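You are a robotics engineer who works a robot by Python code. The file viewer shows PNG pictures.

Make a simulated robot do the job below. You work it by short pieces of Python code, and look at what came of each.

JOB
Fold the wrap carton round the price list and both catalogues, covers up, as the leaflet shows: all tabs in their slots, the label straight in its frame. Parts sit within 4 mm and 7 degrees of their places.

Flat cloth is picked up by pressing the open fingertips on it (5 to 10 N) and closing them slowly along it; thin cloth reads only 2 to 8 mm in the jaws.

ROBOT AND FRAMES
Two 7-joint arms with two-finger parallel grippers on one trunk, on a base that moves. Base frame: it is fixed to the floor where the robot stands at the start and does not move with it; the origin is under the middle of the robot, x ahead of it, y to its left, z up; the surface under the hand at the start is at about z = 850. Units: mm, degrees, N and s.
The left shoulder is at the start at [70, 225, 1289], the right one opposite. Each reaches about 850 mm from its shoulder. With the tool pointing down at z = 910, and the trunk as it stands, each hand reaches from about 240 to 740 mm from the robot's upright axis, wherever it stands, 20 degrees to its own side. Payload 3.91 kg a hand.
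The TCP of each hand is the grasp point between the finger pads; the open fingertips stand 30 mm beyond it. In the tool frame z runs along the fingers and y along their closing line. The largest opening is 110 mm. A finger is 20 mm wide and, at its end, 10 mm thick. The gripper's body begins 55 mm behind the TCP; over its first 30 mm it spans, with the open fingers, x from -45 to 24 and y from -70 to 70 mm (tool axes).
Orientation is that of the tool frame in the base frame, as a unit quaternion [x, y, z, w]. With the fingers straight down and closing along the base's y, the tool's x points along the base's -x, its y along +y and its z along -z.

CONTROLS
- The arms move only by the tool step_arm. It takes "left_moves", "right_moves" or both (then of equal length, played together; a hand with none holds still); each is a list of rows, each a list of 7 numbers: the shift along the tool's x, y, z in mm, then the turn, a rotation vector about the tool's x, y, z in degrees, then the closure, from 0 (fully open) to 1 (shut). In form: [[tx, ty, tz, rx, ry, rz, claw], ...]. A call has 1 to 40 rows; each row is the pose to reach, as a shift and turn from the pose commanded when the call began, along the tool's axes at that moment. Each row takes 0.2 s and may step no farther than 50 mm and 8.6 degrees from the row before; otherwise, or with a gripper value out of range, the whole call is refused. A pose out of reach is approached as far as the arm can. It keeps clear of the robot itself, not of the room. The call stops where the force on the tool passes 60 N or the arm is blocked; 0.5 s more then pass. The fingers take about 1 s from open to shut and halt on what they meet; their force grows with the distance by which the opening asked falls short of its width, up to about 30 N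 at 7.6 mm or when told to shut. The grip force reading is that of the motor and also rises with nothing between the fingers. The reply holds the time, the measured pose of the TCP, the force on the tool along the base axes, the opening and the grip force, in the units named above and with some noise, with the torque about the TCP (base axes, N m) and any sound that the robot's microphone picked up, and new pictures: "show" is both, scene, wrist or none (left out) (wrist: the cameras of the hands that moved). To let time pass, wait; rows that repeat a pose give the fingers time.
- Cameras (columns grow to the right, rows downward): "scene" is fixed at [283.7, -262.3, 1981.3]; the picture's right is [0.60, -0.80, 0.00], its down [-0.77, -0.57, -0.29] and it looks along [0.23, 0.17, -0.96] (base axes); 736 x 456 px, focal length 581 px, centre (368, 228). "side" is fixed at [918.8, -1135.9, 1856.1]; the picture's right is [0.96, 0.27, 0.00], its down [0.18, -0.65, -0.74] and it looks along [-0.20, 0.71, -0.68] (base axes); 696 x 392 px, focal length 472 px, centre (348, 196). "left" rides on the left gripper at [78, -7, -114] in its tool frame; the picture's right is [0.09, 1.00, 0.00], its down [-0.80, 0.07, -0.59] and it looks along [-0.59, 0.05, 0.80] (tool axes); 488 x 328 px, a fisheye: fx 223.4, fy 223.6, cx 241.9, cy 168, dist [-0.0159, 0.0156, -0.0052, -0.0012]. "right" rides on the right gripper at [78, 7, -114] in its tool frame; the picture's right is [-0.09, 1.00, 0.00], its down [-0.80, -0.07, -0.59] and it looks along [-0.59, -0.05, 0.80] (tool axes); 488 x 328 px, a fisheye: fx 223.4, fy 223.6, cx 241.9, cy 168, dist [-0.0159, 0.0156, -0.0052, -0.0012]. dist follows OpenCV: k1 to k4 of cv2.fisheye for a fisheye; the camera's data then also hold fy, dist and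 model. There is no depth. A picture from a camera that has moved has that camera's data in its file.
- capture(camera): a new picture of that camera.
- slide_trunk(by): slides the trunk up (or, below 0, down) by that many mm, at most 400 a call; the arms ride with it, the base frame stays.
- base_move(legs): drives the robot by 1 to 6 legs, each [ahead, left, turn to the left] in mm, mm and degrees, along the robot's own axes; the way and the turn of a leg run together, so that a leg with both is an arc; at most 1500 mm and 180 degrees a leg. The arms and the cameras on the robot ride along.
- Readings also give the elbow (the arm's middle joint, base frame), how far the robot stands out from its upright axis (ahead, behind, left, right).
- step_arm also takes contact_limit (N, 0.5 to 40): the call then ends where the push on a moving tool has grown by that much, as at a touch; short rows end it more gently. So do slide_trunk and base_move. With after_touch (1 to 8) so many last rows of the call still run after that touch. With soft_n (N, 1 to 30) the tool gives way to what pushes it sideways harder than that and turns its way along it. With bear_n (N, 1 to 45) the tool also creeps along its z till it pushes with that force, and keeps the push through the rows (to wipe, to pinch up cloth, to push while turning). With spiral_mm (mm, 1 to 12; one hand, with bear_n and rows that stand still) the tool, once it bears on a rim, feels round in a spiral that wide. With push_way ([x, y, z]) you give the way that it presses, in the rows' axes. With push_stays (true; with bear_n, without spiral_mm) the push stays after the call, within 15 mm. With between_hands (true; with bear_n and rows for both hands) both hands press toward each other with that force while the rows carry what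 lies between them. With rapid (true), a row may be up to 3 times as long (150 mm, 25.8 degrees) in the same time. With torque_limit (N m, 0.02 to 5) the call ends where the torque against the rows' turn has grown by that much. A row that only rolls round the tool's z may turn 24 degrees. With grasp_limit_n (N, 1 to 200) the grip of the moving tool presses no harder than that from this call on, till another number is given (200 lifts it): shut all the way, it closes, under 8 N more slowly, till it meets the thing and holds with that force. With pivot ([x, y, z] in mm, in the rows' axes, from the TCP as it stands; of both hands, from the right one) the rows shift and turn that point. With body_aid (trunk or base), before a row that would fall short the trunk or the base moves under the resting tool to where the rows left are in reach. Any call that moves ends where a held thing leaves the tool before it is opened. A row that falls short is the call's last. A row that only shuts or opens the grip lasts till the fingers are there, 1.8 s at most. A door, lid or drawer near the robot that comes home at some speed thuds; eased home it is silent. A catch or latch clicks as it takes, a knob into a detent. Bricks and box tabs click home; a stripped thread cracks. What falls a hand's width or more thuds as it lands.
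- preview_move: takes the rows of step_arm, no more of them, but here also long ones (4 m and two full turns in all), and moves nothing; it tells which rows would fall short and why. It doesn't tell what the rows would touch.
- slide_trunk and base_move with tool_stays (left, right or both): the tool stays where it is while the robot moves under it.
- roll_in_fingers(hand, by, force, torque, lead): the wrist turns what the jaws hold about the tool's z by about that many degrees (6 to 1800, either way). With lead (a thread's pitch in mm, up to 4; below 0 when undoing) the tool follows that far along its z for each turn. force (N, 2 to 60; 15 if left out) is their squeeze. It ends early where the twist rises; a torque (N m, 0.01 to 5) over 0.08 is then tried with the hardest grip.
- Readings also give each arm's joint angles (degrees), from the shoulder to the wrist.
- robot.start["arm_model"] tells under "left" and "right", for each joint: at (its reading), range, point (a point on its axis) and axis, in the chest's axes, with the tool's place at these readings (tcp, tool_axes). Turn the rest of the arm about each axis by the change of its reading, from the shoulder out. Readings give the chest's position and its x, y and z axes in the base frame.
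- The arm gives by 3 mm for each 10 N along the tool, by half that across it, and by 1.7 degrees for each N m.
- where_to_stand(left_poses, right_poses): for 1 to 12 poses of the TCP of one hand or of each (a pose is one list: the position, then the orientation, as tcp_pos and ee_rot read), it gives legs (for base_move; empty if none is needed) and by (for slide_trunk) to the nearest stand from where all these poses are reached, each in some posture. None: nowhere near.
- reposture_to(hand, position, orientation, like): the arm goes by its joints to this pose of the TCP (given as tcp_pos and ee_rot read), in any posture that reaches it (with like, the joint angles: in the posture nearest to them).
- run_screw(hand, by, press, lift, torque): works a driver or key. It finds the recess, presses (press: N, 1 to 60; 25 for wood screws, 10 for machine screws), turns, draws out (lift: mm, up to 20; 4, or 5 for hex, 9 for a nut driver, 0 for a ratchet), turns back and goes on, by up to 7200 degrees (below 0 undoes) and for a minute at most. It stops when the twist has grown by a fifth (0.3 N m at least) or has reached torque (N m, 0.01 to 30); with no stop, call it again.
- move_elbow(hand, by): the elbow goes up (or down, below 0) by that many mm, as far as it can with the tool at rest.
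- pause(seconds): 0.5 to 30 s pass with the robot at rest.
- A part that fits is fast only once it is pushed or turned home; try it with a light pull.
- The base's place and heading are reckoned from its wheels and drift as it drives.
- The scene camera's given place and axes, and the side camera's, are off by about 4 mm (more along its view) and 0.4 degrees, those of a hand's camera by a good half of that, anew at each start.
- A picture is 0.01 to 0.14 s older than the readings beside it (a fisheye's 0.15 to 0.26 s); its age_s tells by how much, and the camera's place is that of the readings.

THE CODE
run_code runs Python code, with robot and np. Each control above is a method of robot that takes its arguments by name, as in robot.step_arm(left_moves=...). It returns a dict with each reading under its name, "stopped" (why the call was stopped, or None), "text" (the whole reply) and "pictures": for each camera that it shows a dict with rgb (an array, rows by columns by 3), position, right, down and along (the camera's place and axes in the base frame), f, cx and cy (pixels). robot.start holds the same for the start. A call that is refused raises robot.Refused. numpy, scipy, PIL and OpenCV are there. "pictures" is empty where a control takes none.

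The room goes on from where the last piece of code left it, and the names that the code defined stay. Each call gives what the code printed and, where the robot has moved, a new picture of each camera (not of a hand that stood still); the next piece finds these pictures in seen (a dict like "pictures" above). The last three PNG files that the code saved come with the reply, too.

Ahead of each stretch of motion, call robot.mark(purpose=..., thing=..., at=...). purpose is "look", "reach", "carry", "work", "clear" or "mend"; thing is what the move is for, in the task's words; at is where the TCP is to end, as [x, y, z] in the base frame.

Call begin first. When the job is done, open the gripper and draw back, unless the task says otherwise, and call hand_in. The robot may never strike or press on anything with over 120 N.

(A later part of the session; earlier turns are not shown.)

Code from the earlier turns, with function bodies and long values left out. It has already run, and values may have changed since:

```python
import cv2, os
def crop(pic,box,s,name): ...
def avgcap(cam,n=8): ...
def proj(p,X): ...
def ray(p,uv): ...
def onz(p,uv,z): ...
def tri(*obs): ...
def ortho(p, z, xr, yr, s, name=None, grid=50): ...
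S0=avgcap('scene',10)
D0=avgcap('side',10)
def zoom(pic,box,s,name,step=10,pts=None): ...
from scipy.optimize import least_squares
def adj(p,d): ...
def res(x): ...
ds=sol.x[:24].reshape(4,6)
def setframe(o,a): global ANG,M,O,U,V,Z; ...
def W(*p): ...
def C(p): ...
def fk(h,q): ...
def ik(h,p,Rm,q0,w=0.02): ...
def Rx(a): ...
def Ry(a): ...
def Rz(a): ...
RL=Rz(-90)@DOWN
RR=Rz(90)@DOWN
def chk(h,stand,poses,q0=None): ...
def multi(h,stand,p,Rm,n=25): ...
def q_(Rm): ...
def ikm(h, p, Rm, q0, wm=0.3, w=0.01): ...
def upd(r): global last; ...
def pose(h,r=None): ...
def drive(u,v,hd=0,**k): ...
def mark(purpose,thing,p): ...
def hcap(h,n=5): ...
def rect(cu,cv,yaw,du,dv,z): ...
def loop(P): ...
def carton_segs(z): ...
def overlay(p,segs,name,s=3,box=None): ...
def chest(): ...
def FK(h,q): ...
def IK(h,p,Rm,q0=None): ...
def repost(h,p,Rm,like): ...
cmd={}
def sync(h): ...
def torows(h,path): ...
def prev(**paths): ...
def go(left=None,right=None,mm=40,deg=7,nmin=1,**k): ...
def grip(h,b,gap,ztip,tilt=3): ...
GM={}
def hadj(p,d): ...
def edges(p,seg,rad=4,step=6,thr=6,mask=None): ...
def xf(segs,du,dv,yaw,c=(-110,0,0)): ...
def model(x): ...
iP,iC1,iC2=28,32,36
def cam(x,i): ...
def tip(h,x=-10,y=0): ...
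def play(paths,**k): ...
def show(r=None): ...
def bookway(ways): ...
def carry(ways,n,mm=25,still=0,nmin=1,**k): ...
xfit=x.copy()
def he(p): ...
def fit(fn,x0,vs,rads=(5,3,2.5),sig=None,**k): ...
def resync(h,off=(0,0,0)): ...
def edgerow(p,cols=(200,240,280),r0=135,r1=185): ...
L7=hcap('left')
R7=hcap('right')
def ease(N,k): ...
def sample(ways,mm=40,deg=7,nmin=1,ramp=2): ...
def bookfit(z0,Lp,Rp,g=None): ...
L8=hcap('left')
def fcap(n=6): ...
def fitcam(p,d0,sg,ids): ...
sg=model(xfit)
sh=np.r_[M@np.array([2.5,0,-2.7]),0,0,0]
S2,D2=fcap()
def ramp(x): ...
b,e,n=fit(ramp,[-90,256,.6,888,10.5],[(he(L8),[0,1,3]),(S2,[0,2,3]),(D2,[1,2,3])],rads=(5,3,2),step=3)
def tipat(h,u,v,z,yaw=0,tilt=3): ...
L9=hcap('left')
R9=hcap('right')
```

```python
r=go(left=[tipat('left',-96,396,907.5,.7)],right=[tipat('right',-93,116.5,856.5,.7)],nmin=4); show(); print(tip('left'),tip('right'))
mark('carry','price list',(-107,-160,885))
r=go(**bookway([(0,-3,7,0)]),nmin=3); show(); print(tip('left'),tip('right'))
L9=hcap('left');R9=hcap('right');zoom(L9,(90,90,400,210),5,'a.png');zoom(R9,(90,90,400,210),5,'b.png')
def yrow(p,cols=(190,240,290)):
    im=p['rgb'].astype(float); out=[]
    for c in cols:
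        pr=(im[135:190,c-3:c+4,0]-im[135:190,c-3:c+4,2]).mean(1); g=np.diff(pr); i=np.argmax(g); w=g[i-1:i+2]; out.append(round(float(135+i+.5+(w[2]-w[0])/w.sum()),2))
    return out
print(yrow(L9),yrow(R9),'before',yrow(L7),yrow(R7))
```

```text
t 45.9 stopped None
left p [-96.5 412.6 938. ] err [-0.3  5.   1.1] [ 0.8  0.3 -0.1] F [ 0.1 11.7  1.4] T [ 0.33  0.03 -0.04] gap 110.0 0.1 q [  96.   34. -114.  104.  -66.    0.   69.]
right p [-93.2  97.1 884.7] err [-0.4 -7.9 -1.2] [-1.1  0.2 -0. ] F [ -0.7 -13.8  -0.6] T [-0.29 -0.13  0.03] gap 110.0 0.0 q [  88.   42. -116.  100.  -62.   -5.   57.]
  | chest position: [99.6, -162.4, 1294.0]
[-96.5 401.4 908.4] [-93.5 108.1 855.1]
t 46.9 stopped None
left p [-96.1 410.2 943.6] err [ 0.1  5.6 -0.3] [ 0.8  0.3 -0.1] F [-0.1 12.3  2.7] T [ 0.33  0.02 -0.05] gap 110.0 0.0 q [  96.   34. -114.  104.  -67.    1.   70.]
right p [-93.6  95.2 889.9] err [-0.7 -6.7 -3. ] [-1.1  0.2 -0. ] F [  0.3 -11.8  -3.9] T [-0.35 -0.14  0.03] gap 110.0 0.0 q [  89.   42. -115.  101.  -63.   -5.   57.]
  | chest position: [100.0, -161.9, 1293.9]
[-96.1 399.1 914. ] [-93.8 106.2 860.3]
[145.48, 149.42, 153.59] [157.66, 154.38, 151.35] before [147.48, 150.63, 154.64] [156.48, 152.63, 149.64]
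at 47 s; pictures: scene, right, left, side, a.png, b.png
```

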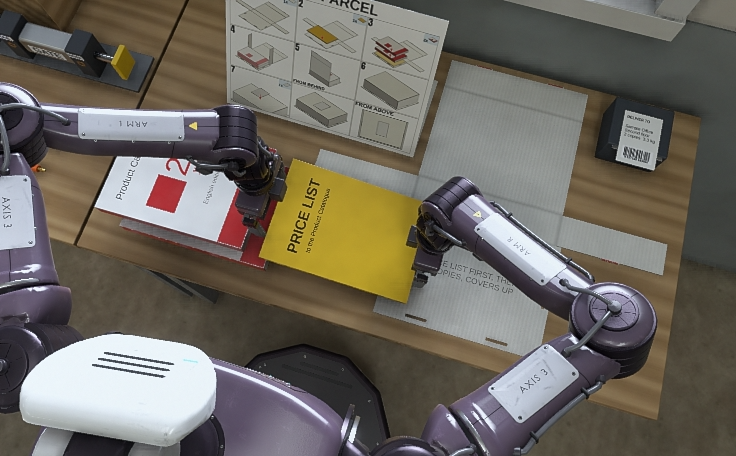

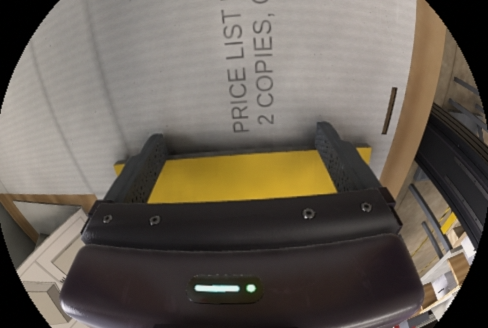

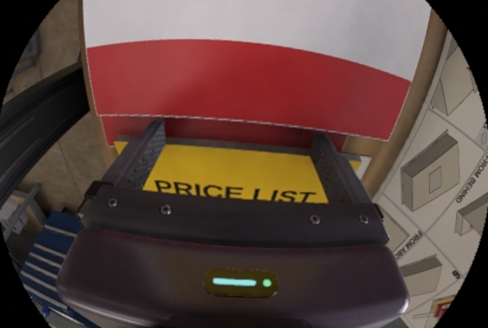

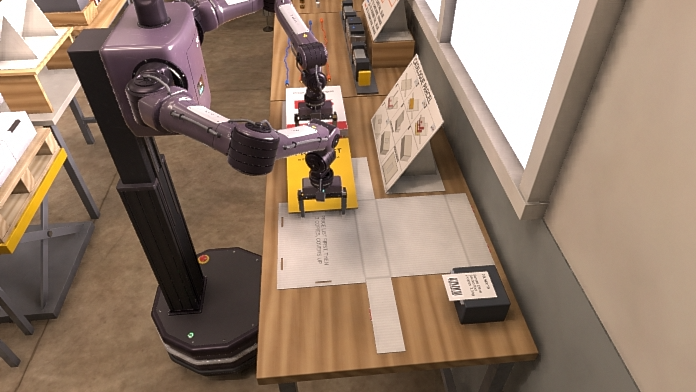

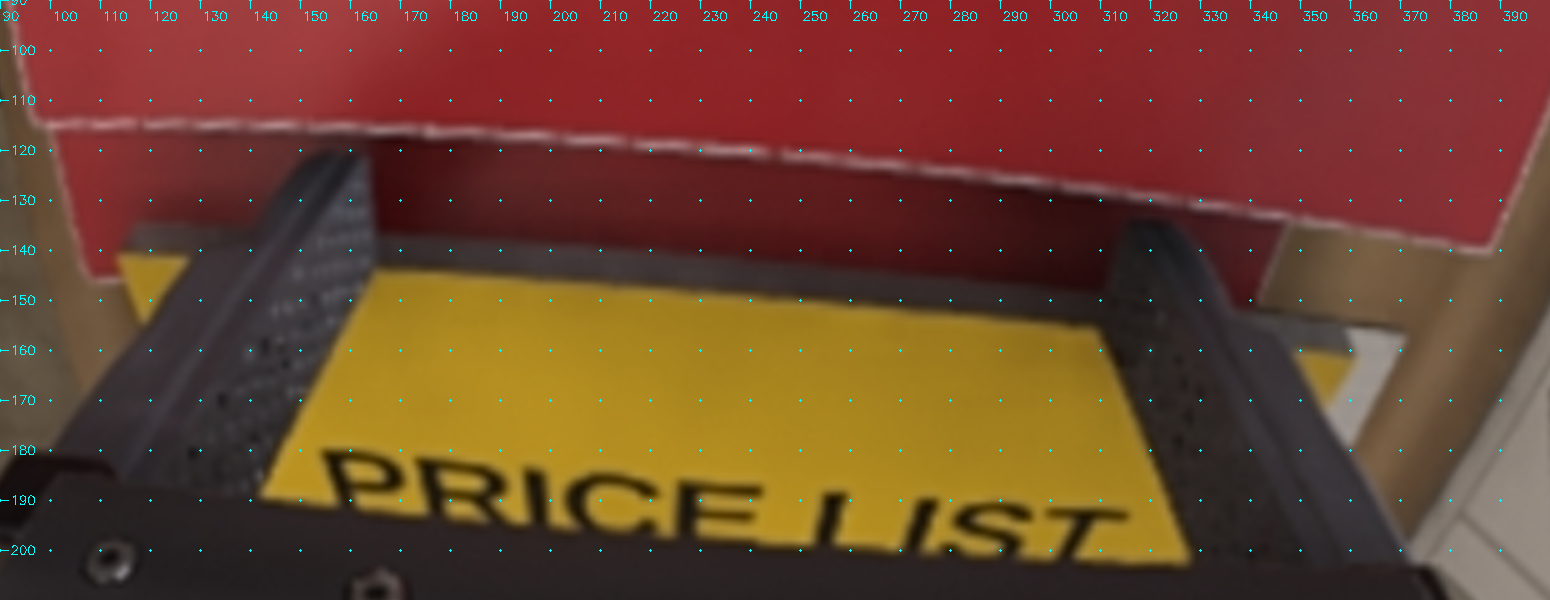

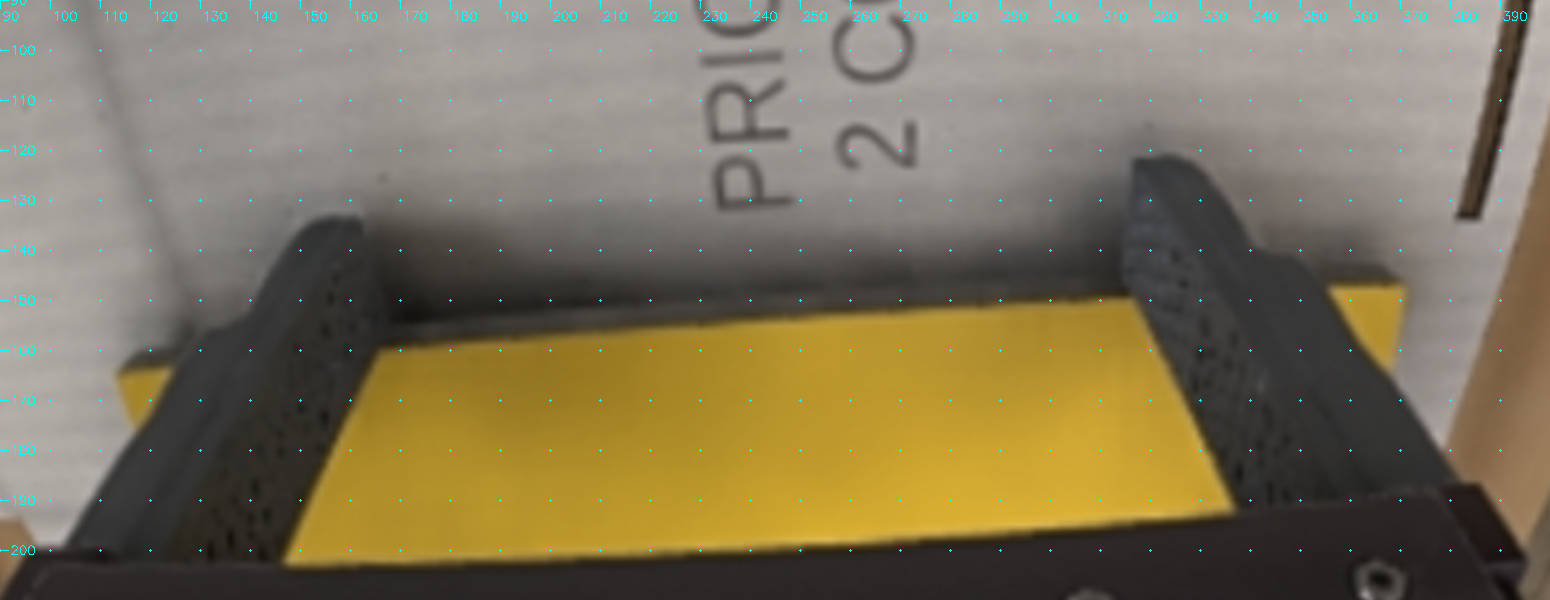

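```python
mark('mend','price list',tipat('left',-96,394,912,.7,-12.5)[0])
r=go(left=[tipat('left',-96,395,906.5,.7,3),tipat('left',-96,394,906.5,.7,-12.5)],mm=4,deg=5); show(); print(tip('left'),tip('right'))
print(yrow(hcap('left',2)),yrow(hcap('right',2)))
r=go(left=[tipat('left',-96,391.5,911,.7,-12.5)],nmin=3); show(); print(tip('left'),tip('right'))
L9=hcap('left');R9=hcap('right');zoom(L9,(90,90,400,210),5,'a.png');zoom(R9,(90,90,400,210),5,'b.png');print(yrow(L9),yrow(R9))
```

```text
t 48.8 stopped None
left p [-95.7 403.4 936.9] err [ 0.3  6.2 -1.1] [0.7 0.6 0.3] F [ 0.  12.4  0.1] T [ 0.27  0.07 -0.1 ] gap 110.0 0.2 q [ 100.   17. -121.   98.  -74.    4.   79.]
right p [-93.3  95.1 890.1] err [-0.5 -6.8 -2.8] [-1.1  0.3  0.1] F [  0.4 -12.3  -5.1] T [-0.32 -0.04  0.1 ] gap 110.0 0.1 q [  89.   42. -115.  101.  -63.   -4.   57.]
  | chest position: [99.8, -162.3, 1293.7]
[-96.  400.6 905.4] [-93.6 106.1 860.4]
[151.61, 155.59, 160.42] [157.57, 153.65, 150.56]
t 49.8 stopped None
left p [-96.4 401.2 942. ] err [-0.3  6.4 -0.5] [1.  0.5 0.1] F [ 0.6 14.2  1. ] T [0.32 0.02 0.07] gap 110.0 0.1 q [ 100.   17. -121.   98.  -74.    4.   79.]
right p [-93.6  93.7 890.1] err [-0.8 -8.2 -2.8] [-1.2  0.2  0.1] F [ -0.6 -14.1  -4.8] T [-0.35 -0.08  0.08] gap 110.0 0.0 q [  89.   42. -116.  101.  -63.   -5.   57.]
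  | chest position: [99.9, -162.4, 1293.7]
[-96.6 398.5 910.5] [-93.9 104.6 860.4]
[151.6, 155.57, 160.39] [157.55, 153.64, 150.54]
at 50 s; pictures: scene, left, side, a.png, b.png
```

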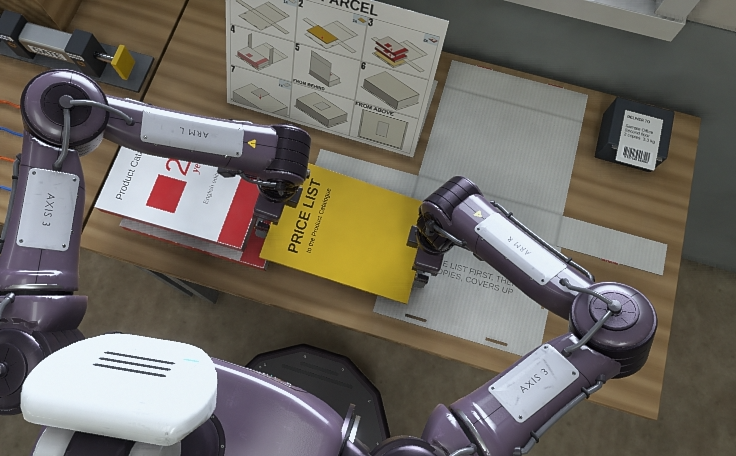

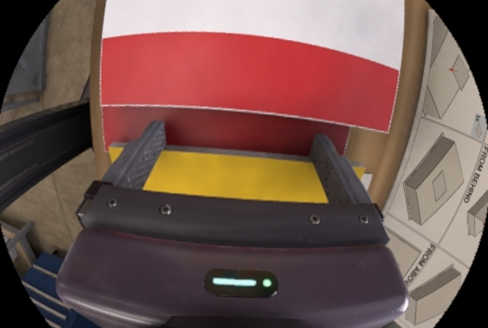

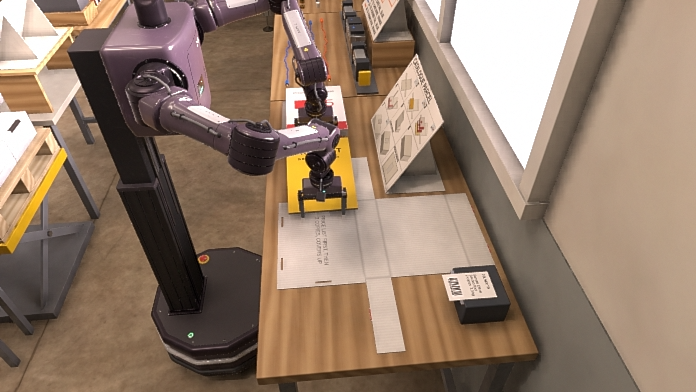

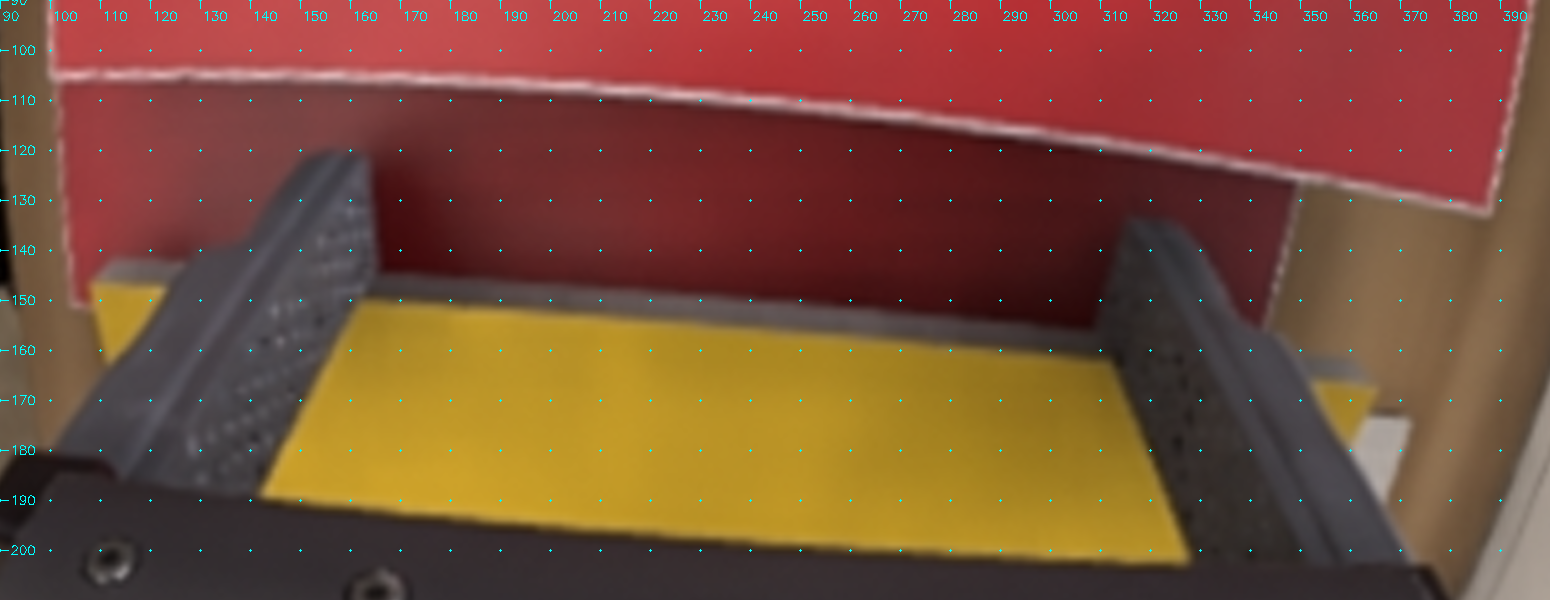

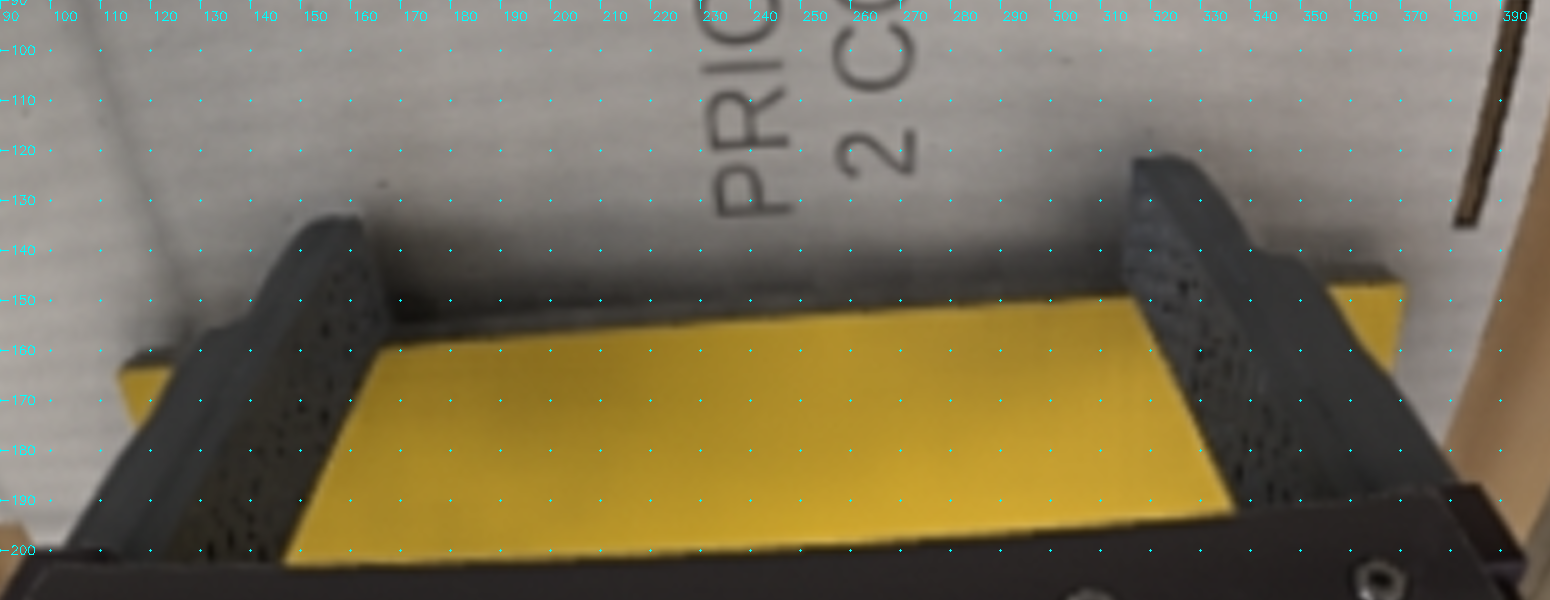

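```python
mark('carry','price list',(-107,-160,890))
r=go(left=[tipat('left',-97,345,911.5,.7,-12.5),tipat('left',-100,315,864,.5,-3.5)],right=[tipat('right',-94,68,864,.7,2),tipat('right',-98,35,865,.5,-3.5)],mm=12,deg=4); show(); print(tip('left'),tip('right'))
a,b=yrow(hcap('left',2)),yrow(hcap('right',2)); print(a,b)
if abs(a[1]-155.5)<1.5 and abs(b[1]-153.6)<1.5:
    r=go(left=[tipat('left',-107.5,139.5,862,0,-3.5)],right=[tipat('right',-107.5,-140.5,863,0,-3.5)],mm=18); show(); print(tip('left'),tip('right'))
    L9=hcap('left');R9=hcap('right');print(yrow(L9),yrow(R9))
    overlay(he(L9),model(xfit)[:28],'a.png',4,(60,40,430,210));overlay(he(R9),model(xfit)[:28],'b.png',4,(60,40,430,210))
```

```text
t 52.3 stopped None
left p [-101.3  330.2  890.9] err [-1.2  7.1 -3.7] [ 1.5  0.4 -0.1] F [ 0.3 16.2 -1.5] T [ 0.34  0.   -0.14] gap 110.0 0.1 q [  94.   10. -122.   91.  -64.    3.   81.]
right p [-98.6  17.6 893.8] err [-0.7 -9.2 -1.8] [-1.1  0.3 -0. ] F [  0.1 -15.9  -1.3] T [-0.38 -0.03  0.07] gap 109.9 0.0 q [  91.   50. -118.  102.  -67.   -8.   51.]
  | chest position: [100.6, -163.8, 1292.2]
[-101.4  322.9  860.1] [-98.8  25.2 863.1]
[151.62, 155.55, 159.63] [157.48, 153.6, 150.5]
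t 55.3 stopped None
left p [-108.7  154.9  891. ] err [-1.2  7.2 -1.6] [1.3 0.1 0.3] F [ 0.8 15.8 -1.2] T [0.37 0.15 0.05] gap 110.0 0.0 q [  85.  -20. -115.   59.  -72.    7.   81.]
right p [-108.7 -158.3  891.1] err [-1.2 -9.7 -2.5] [-1.1 -0.1  0.3] F [ -0.5 -16.2  -1.6] T [-0.45 -0.15  0.23] gap 109.9 0.0 q [  93.   70. -120.   93.  -64.   -5.   22.]
  | chest position: [100.4, -166.4, 1294.1]
[-108.8  147.4  860.3] [-108.7 -150.8  860.4]
[151.62, 155.56, 159.65] [157.4, 153.52, 150.46]
at 55 s; pictures: scene, right, left, side, a.png, b.png
```

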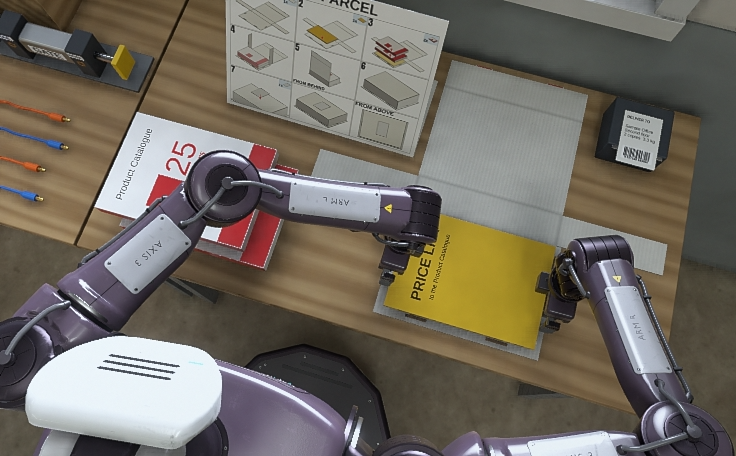

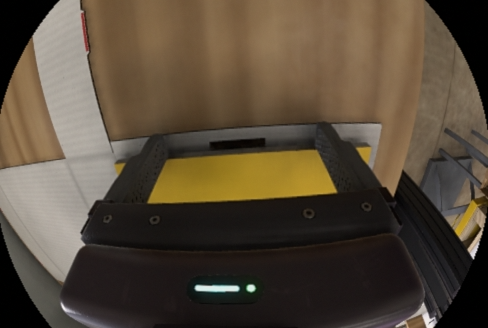

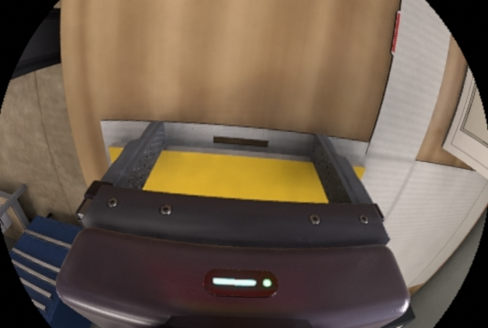

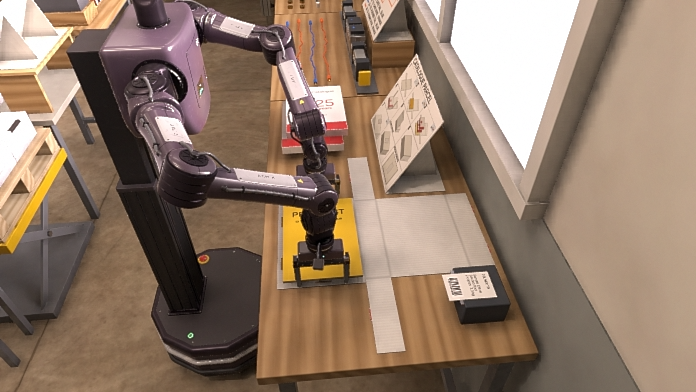

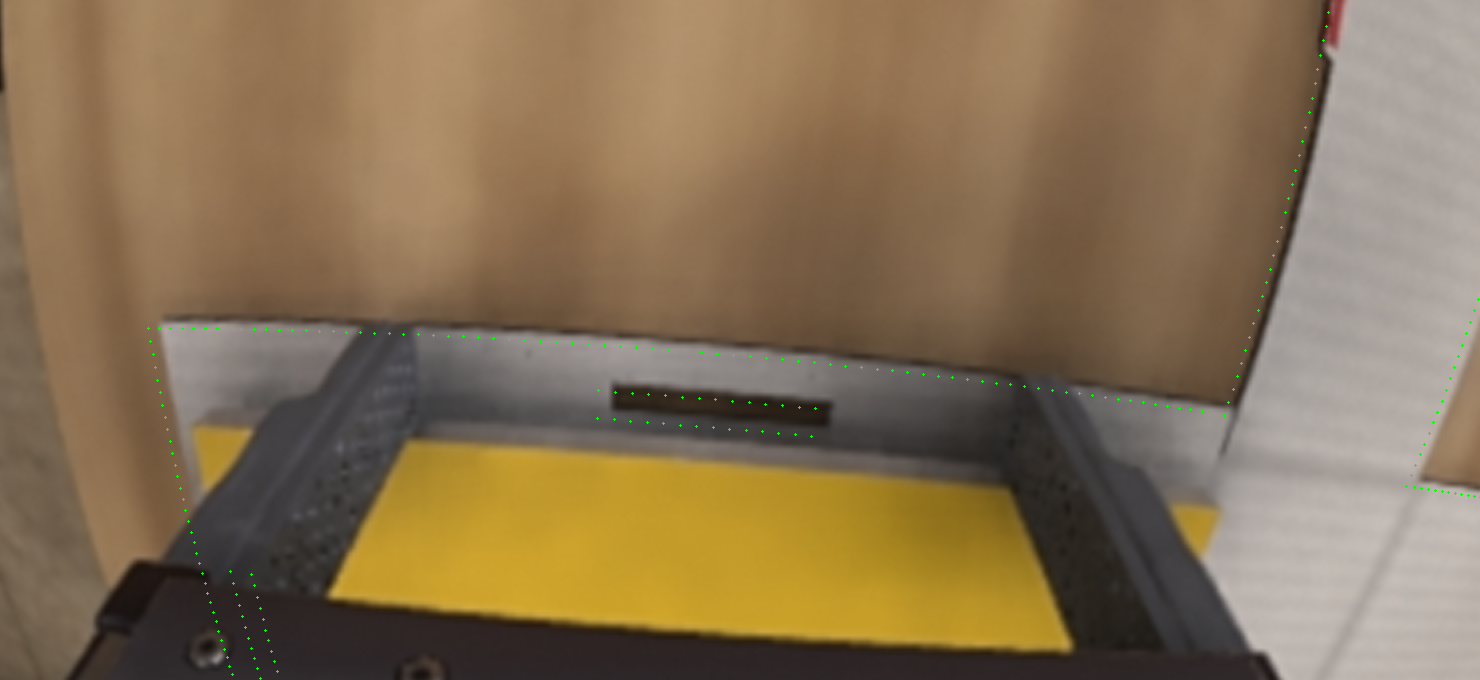

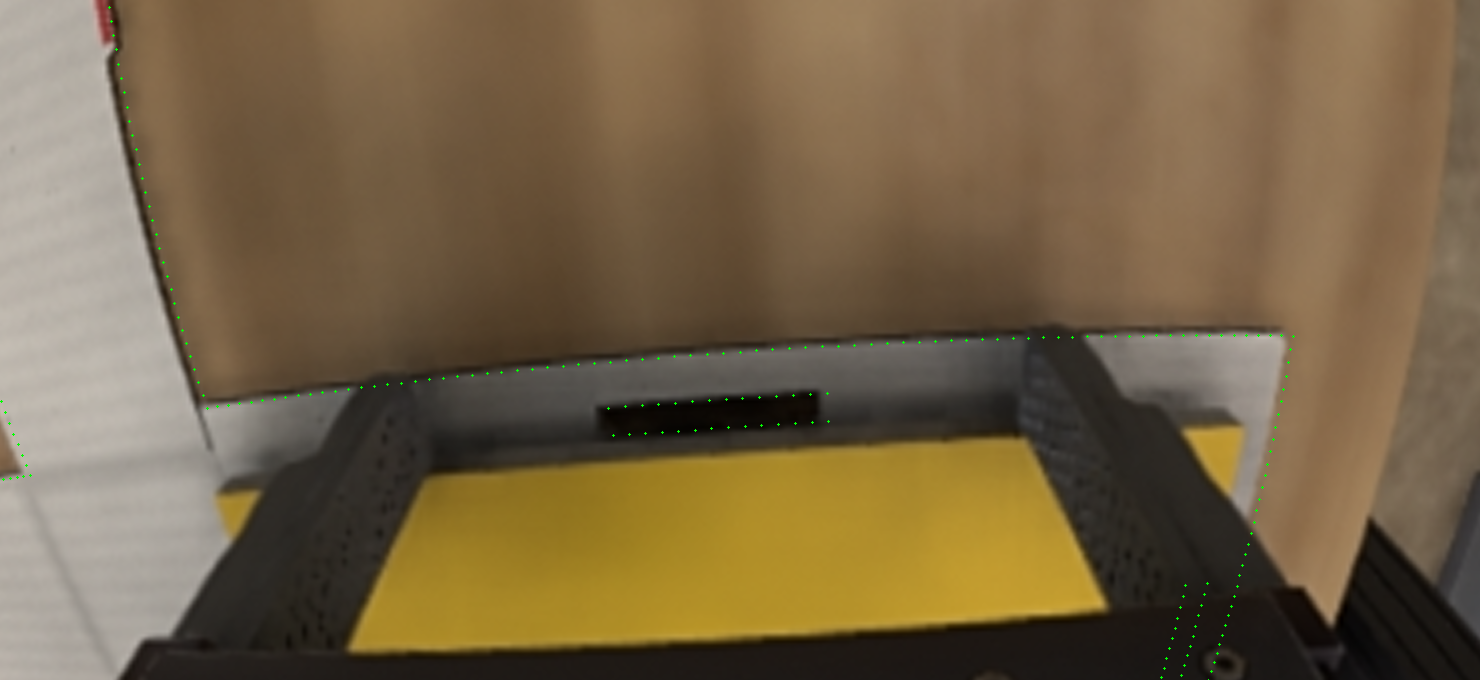

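```python
ZC=853.1
def carton_segs(z):
    P=[(-232,-163.2),(0,-163.2),(0.6,-366.3),(67,-366.3),(67,-152.6),(356,-152.6),(356,152.6),(67,152.6),(67,366.3),(0.6,366.3),(0,163.2),(-232,163.2)]
    s=loop([(a,b,z) for a,b in P])
    for c in((-111,151,42,5),(-111,-151,42,5),(-220,80,5,42),(-220,-80,5,42)): s+=loop(rect(c[0],c[1],0,c[2],c[3],z))
    return s
def relfit(p,zt,g=(2.7,-.8),name=None,sz=.4,gb=None):
    """book end against the carton, in one hand picture"""
    h=p['hand']; s=1 if h=='left' else -1; c=he(p)
    ids=[7,9,10,11,12,13,14,15] if s>0 else [0,1,3,11,16,17,18,19]
    cf=lambda x:xf(carton_segs(x[3]),x[0],x[1],x[2],(-110,151*s,0))
    x,e,n=fit(cf,[g[0]+2,g[1],0,ZC],[(c,ids)],rads=(5,2.5,1.5),sig=[10,10,.2,1],step=2)
    t=tip(h) if gb is None else gb
    def bf(y):
        Rm=Rz(y[2]); o=np.array([y[0],y[1],y[3]]); P=[o+Rm@np.array(a) for a in((-105,-s*40,0),(-105,0,0),(105,0,0),(105,-s*40,0))]
        return [(P[0],P[1]+Rm@[0,s*3,0]),(P[1],P[2]),(P[2]+Rm@[0,s*3,0],P[3])]
    m=GM[h].copy(); m[120:185,100:(122 if s>0 else 124)]=1; m[120:185,355:385]=1
    cv2.fillPoly(m,[np.array([(123,145),(112,163),(95,190),(140,190)] if s>0 else [(127,158),(116,177),(105,195),(140,195)])],0); cv2.fillPoly(m,[np.array([(348,158),(360,180),(368,195),(340,195)] if s>0 else [(355,143),(368,163),(383,188),(340,188)])],0)
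    y,e2,n2=fit(bf,[t[0],t[1],0,zt+x[3]-ZC],[(c,[0,1,2])],rads=(4,2.5,1.5),sig=[10,10,1,sz],step=1,mask=m)
    print(h,'carton',x.round(2).tolist(),round(e,2),'book',y.round(2).tolist(),round(e2,2),'-> du %.2f dv %.2f dyaw %.2f'%(y[0]-(x[0]-110),y[1]-(x[1]+s*148.5),y[2]-x[2]))
    if name: overlay(c,cf(x)+bf(y),name,5,(85,90,400,200))
    return y[0]-(x[0]-110),y[1]-(x[1]+s*148.5)
relfit(L9,869.3,name='a.png');relfit(R9,867.5,name='b.png')
```

```text
left carton [5.87, 0.99, 0.04, 853.92] 0.09 book [-105.99, 148.16, 0.0, 869.8] 0.08 -> du -1.86 dv -1.33 dyaw -0.04
right carton [5.07, -1.79, -0.02, 854.7] 0.08 book [-107.93, -151.01, 0.17, 869.11] 0.12 -> du -3.01 dv -0.72 dyaw 0.19
at 55 s; pictures: a.png, b.png
```

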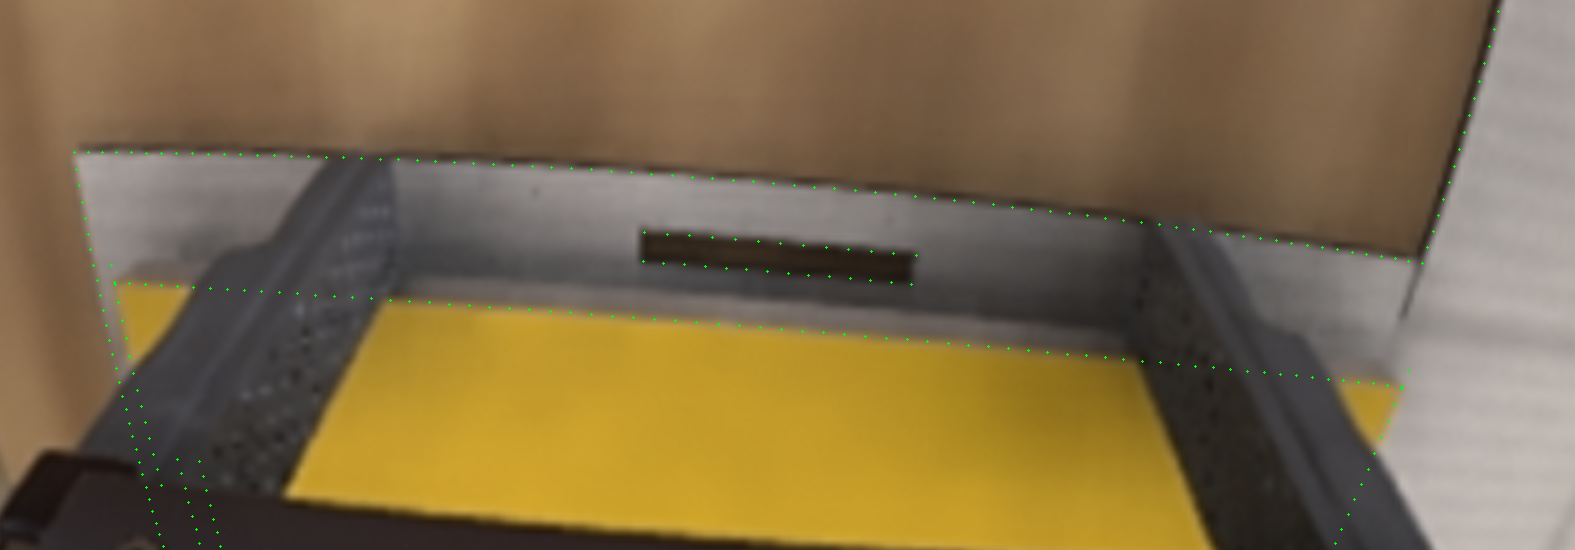

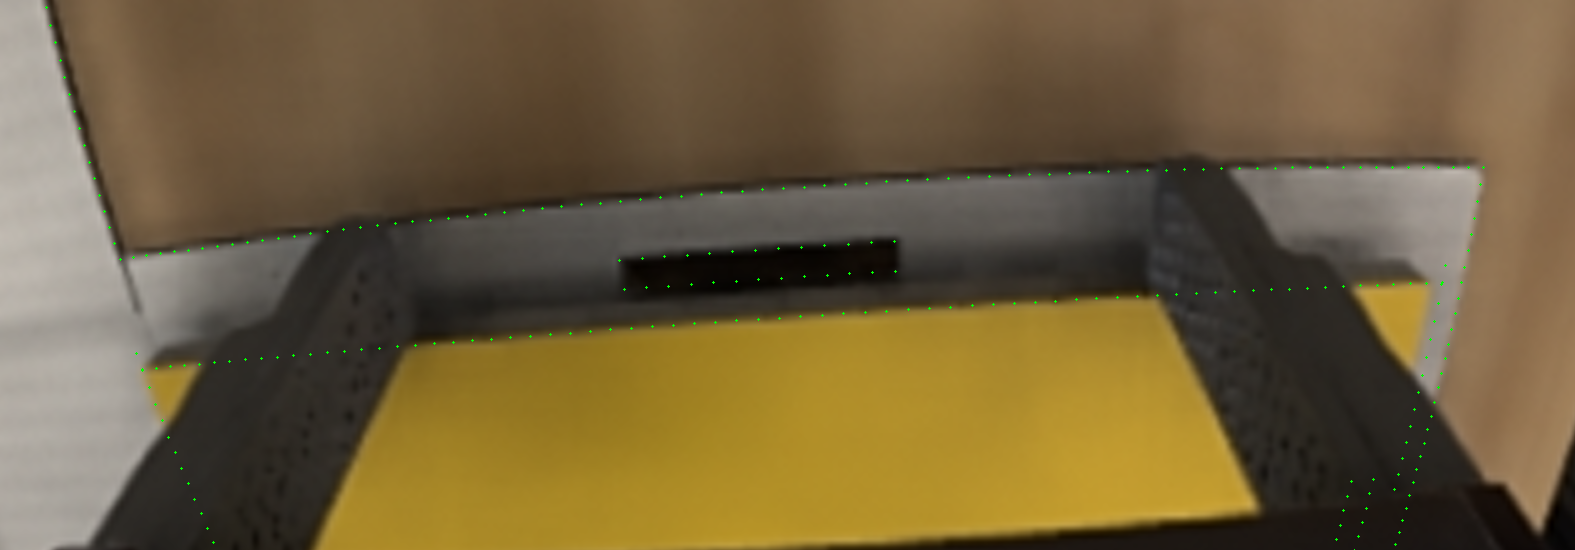

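```python
def nudge(l,r_,**k): return go(left=[(cmd['left'][0]+np.array(a),cmd['left'][1]) for a in l],right=[(cmd['right'][0]+np.array(a),cmd['right'][1]) for a in r_],**k)
r=nudge([(1.6,1,-3),(1.6,1,-6.3)],[(2.6,1,-3),(2.6,1,-5)],nmin=4); show(); print(tip('left'),tip('right'))
L9=hcap('left');R9=hcap('right')
relfit(L9,tip('left')[2]+9,name='a.png');relfit(R9,tip('right')[2]+7.1,name='b.png')
```

```text
t 56.4 stopped None
left p [-105.5  156.7  885.7] err [ 0.4  8.  -0.6] [1.2 0.  0.3] F [ 1.2 16.9 -1.7] T [0.33 0.17 0.  ] gap 110.0 0.1 q [  85.  -20. -116.   57.  -71.    7.   80.]
right p [-104.8 -155.7  886.6] err [ 0.1 -8.1 -2. ] [-1.1 -0.1  0.2] F [  0.1 -16.5  -1.5] T [-0.42 -0.11  0.2 ] gap 109.9 0.0 q [  93.   70. -120.   92.  -63.   -5.   22.]
  | chest position: [100.3, -166.5, 1294.1]
[-105.5  149.2  855. ] [-104.8 -148.2  855.9]
left carton [4.66, 1.36, -0.09, 854.12] 0.12 book [-104.17, 148.91, -0.07, 864.31] 0.08 -> du 1.17 dv -0.95 dyaw 0.02
right carton [3.62, -2.85, -0.03, 852.86] 0.09 book [-104.86, -148.2, 0.08, 861.71] 0.05 -> du 1.52 dv 3.14 dyaw 0.10
at 56 s; pictures: scene, right, left, side, a.png, b.png
```

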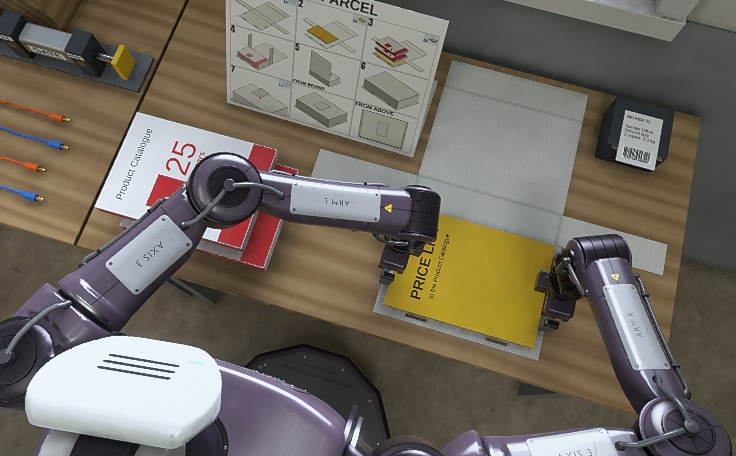

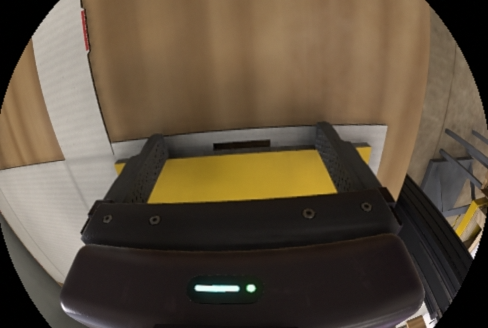

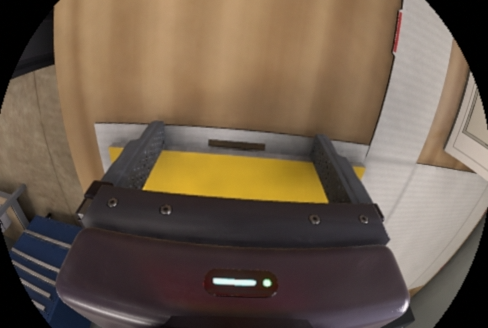

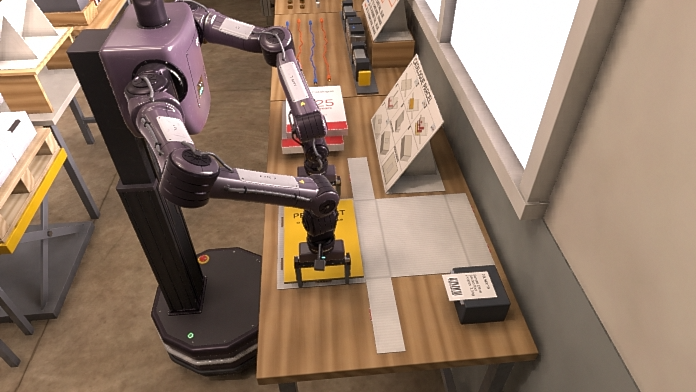

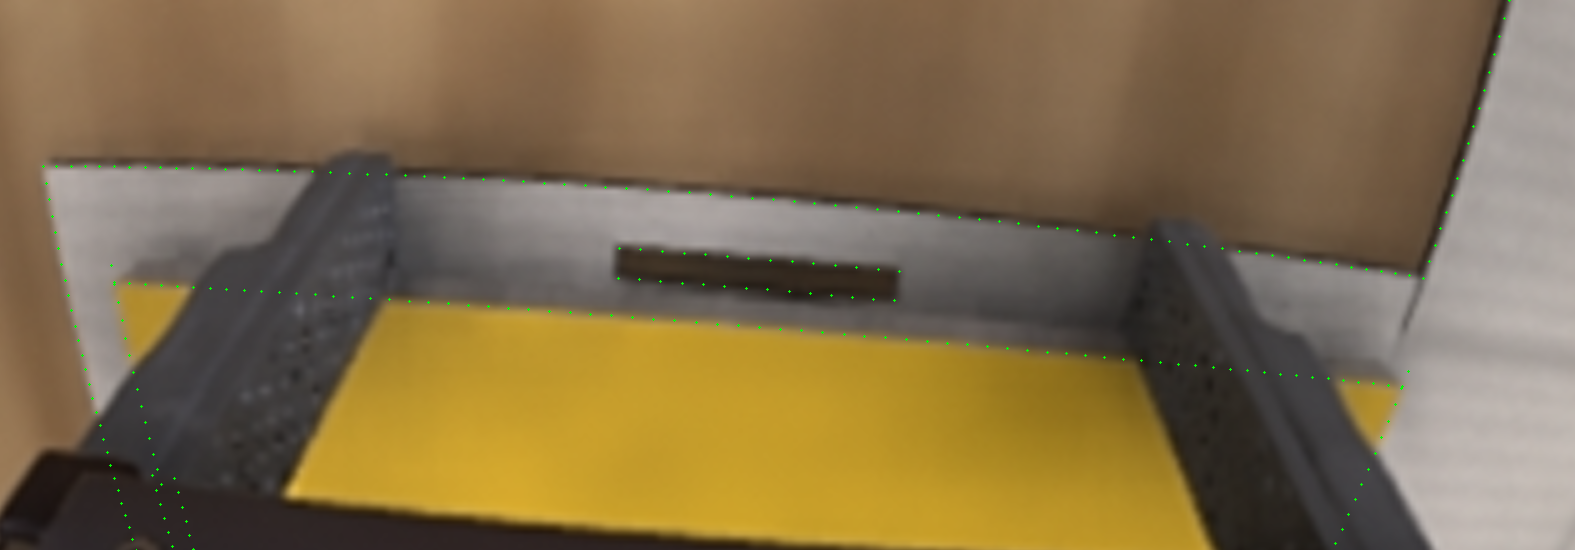

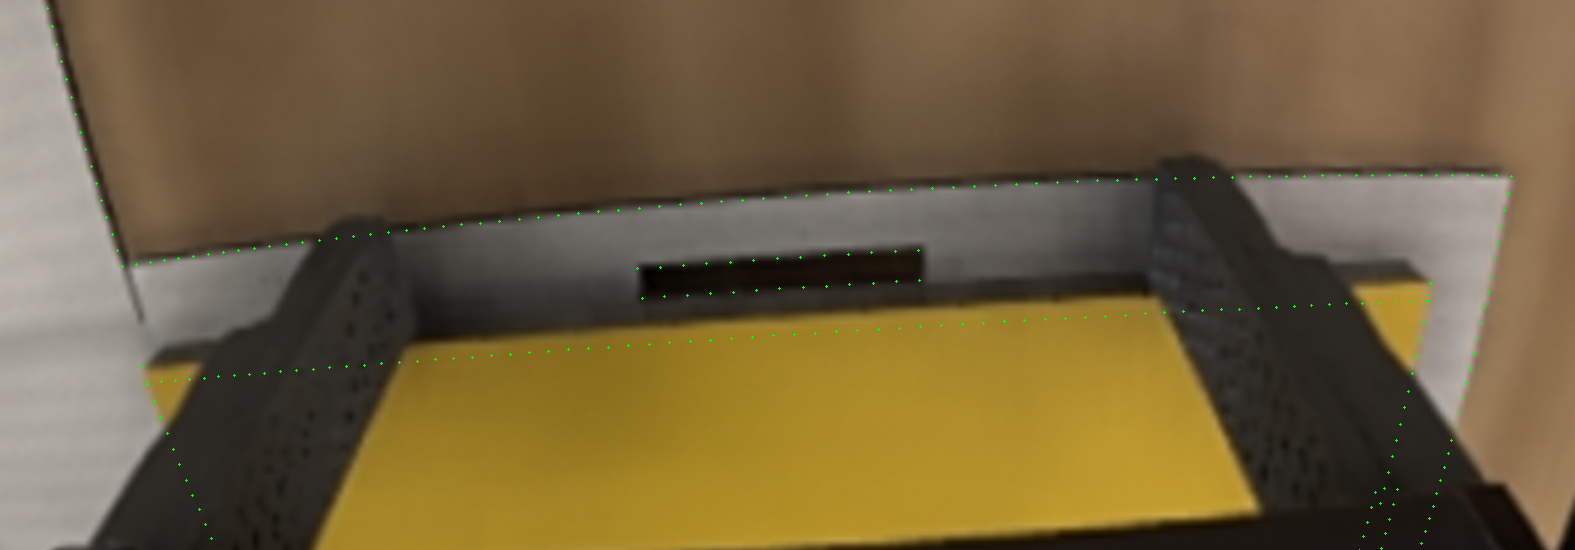

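```python
import inspect
_rf=relfit
def relfit2(p,zt,name=None,sz=.4,row=None):
    # start the book edge from the picture itself
    c=he(p); row=yrow(p)[1] if row is None else row; g=C(onz(c,(240,row),zt+.5)); g[0]=tip(p['hand'])[0]+.5
    return _rf(p,zt,name=name,sz=sz,gb=g)
r=nudge([(-.8,.2,-2)],[(-.8,.2,-2)],nmin=2); show(); print(tip('left'),tip('right'))
mark('clear','price list',(-107,-172,887))
r=nudge([(0,13,.5)],[(0,-13,.5)],nmin=4); show(); print(tip('left'),tip('right'))
L9=hcap('left');R9=hcap('right')
relfit2(L9,862,name='a.png');relfit2(R9,862,name='b.png')
```

```text
t 57.0 stopped None
left p [-106.8  156.4  883. ] err [-0.1  7.6 -1.3] [1.1 0.1 0.3] F [ 2.2 16.5  1.9] T [0.31 0.35 0.02] gap 110.0 0.2 q [  84.  -20. -116.   57.  -71.    8.   80.]
right p [-104.8 -155.6  886.4] err [ 0.9 -8.2 -0.2] [-1.2 -0.   0.3] F [  0.5 -20.1   3.8] T [-0.44  0.09  0.28] gap 109.9 0.0 q [  92.   69. -120.   92.  -64.   -5.   22.]
  | chest position: [99.9, -166.0, 1294.3]
[-106.8  148.9  852.3] [-104.8 -148.1  855.7]
t 58.8 stopped None
left p [-108.3  162.9  886.4] err [-1.6  1.   1.6] [-0.1 -0.   0.1] F [ 0.4 -0.8  0.8] T [-0.01  0.01 -0.04] gap 110.0 0.0 q [  85.  -17. -115.   62.  -70.    6.   81.]
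right p [-105.8 -162.6  885.3] err [-0.1 -2.1 -1.8] [ 0.  -0.   0.2] F [ 0.1 -0.6  1.2] T [0.   0.03 0.02] gap 110.0 0.1 q [  92.   70. -120.   91.  -63.   -3.   21.]
  | chest position: [99.9, -165.6, 1292.8]
[-108.3  154.6  855.9] [-105.8 -154.4  854.8]
left carton [4.73, 0.19, 0.09, 854.88] 0.12 book [-105.93, 147.74, 0.42, 863.13] 0.1 -> du -0.66 dv -0.94 dyaw 0.33
right carton [4.61, -0.75, 0.06, 854.52] 0.08 book [-104.43, -148.8, 0.4, 862.66] 0.1 -> du 0.97 dv 0.45 dyaw 0.34
at 59 s; pictures: scene, right, left, side, a.png, b.png
```

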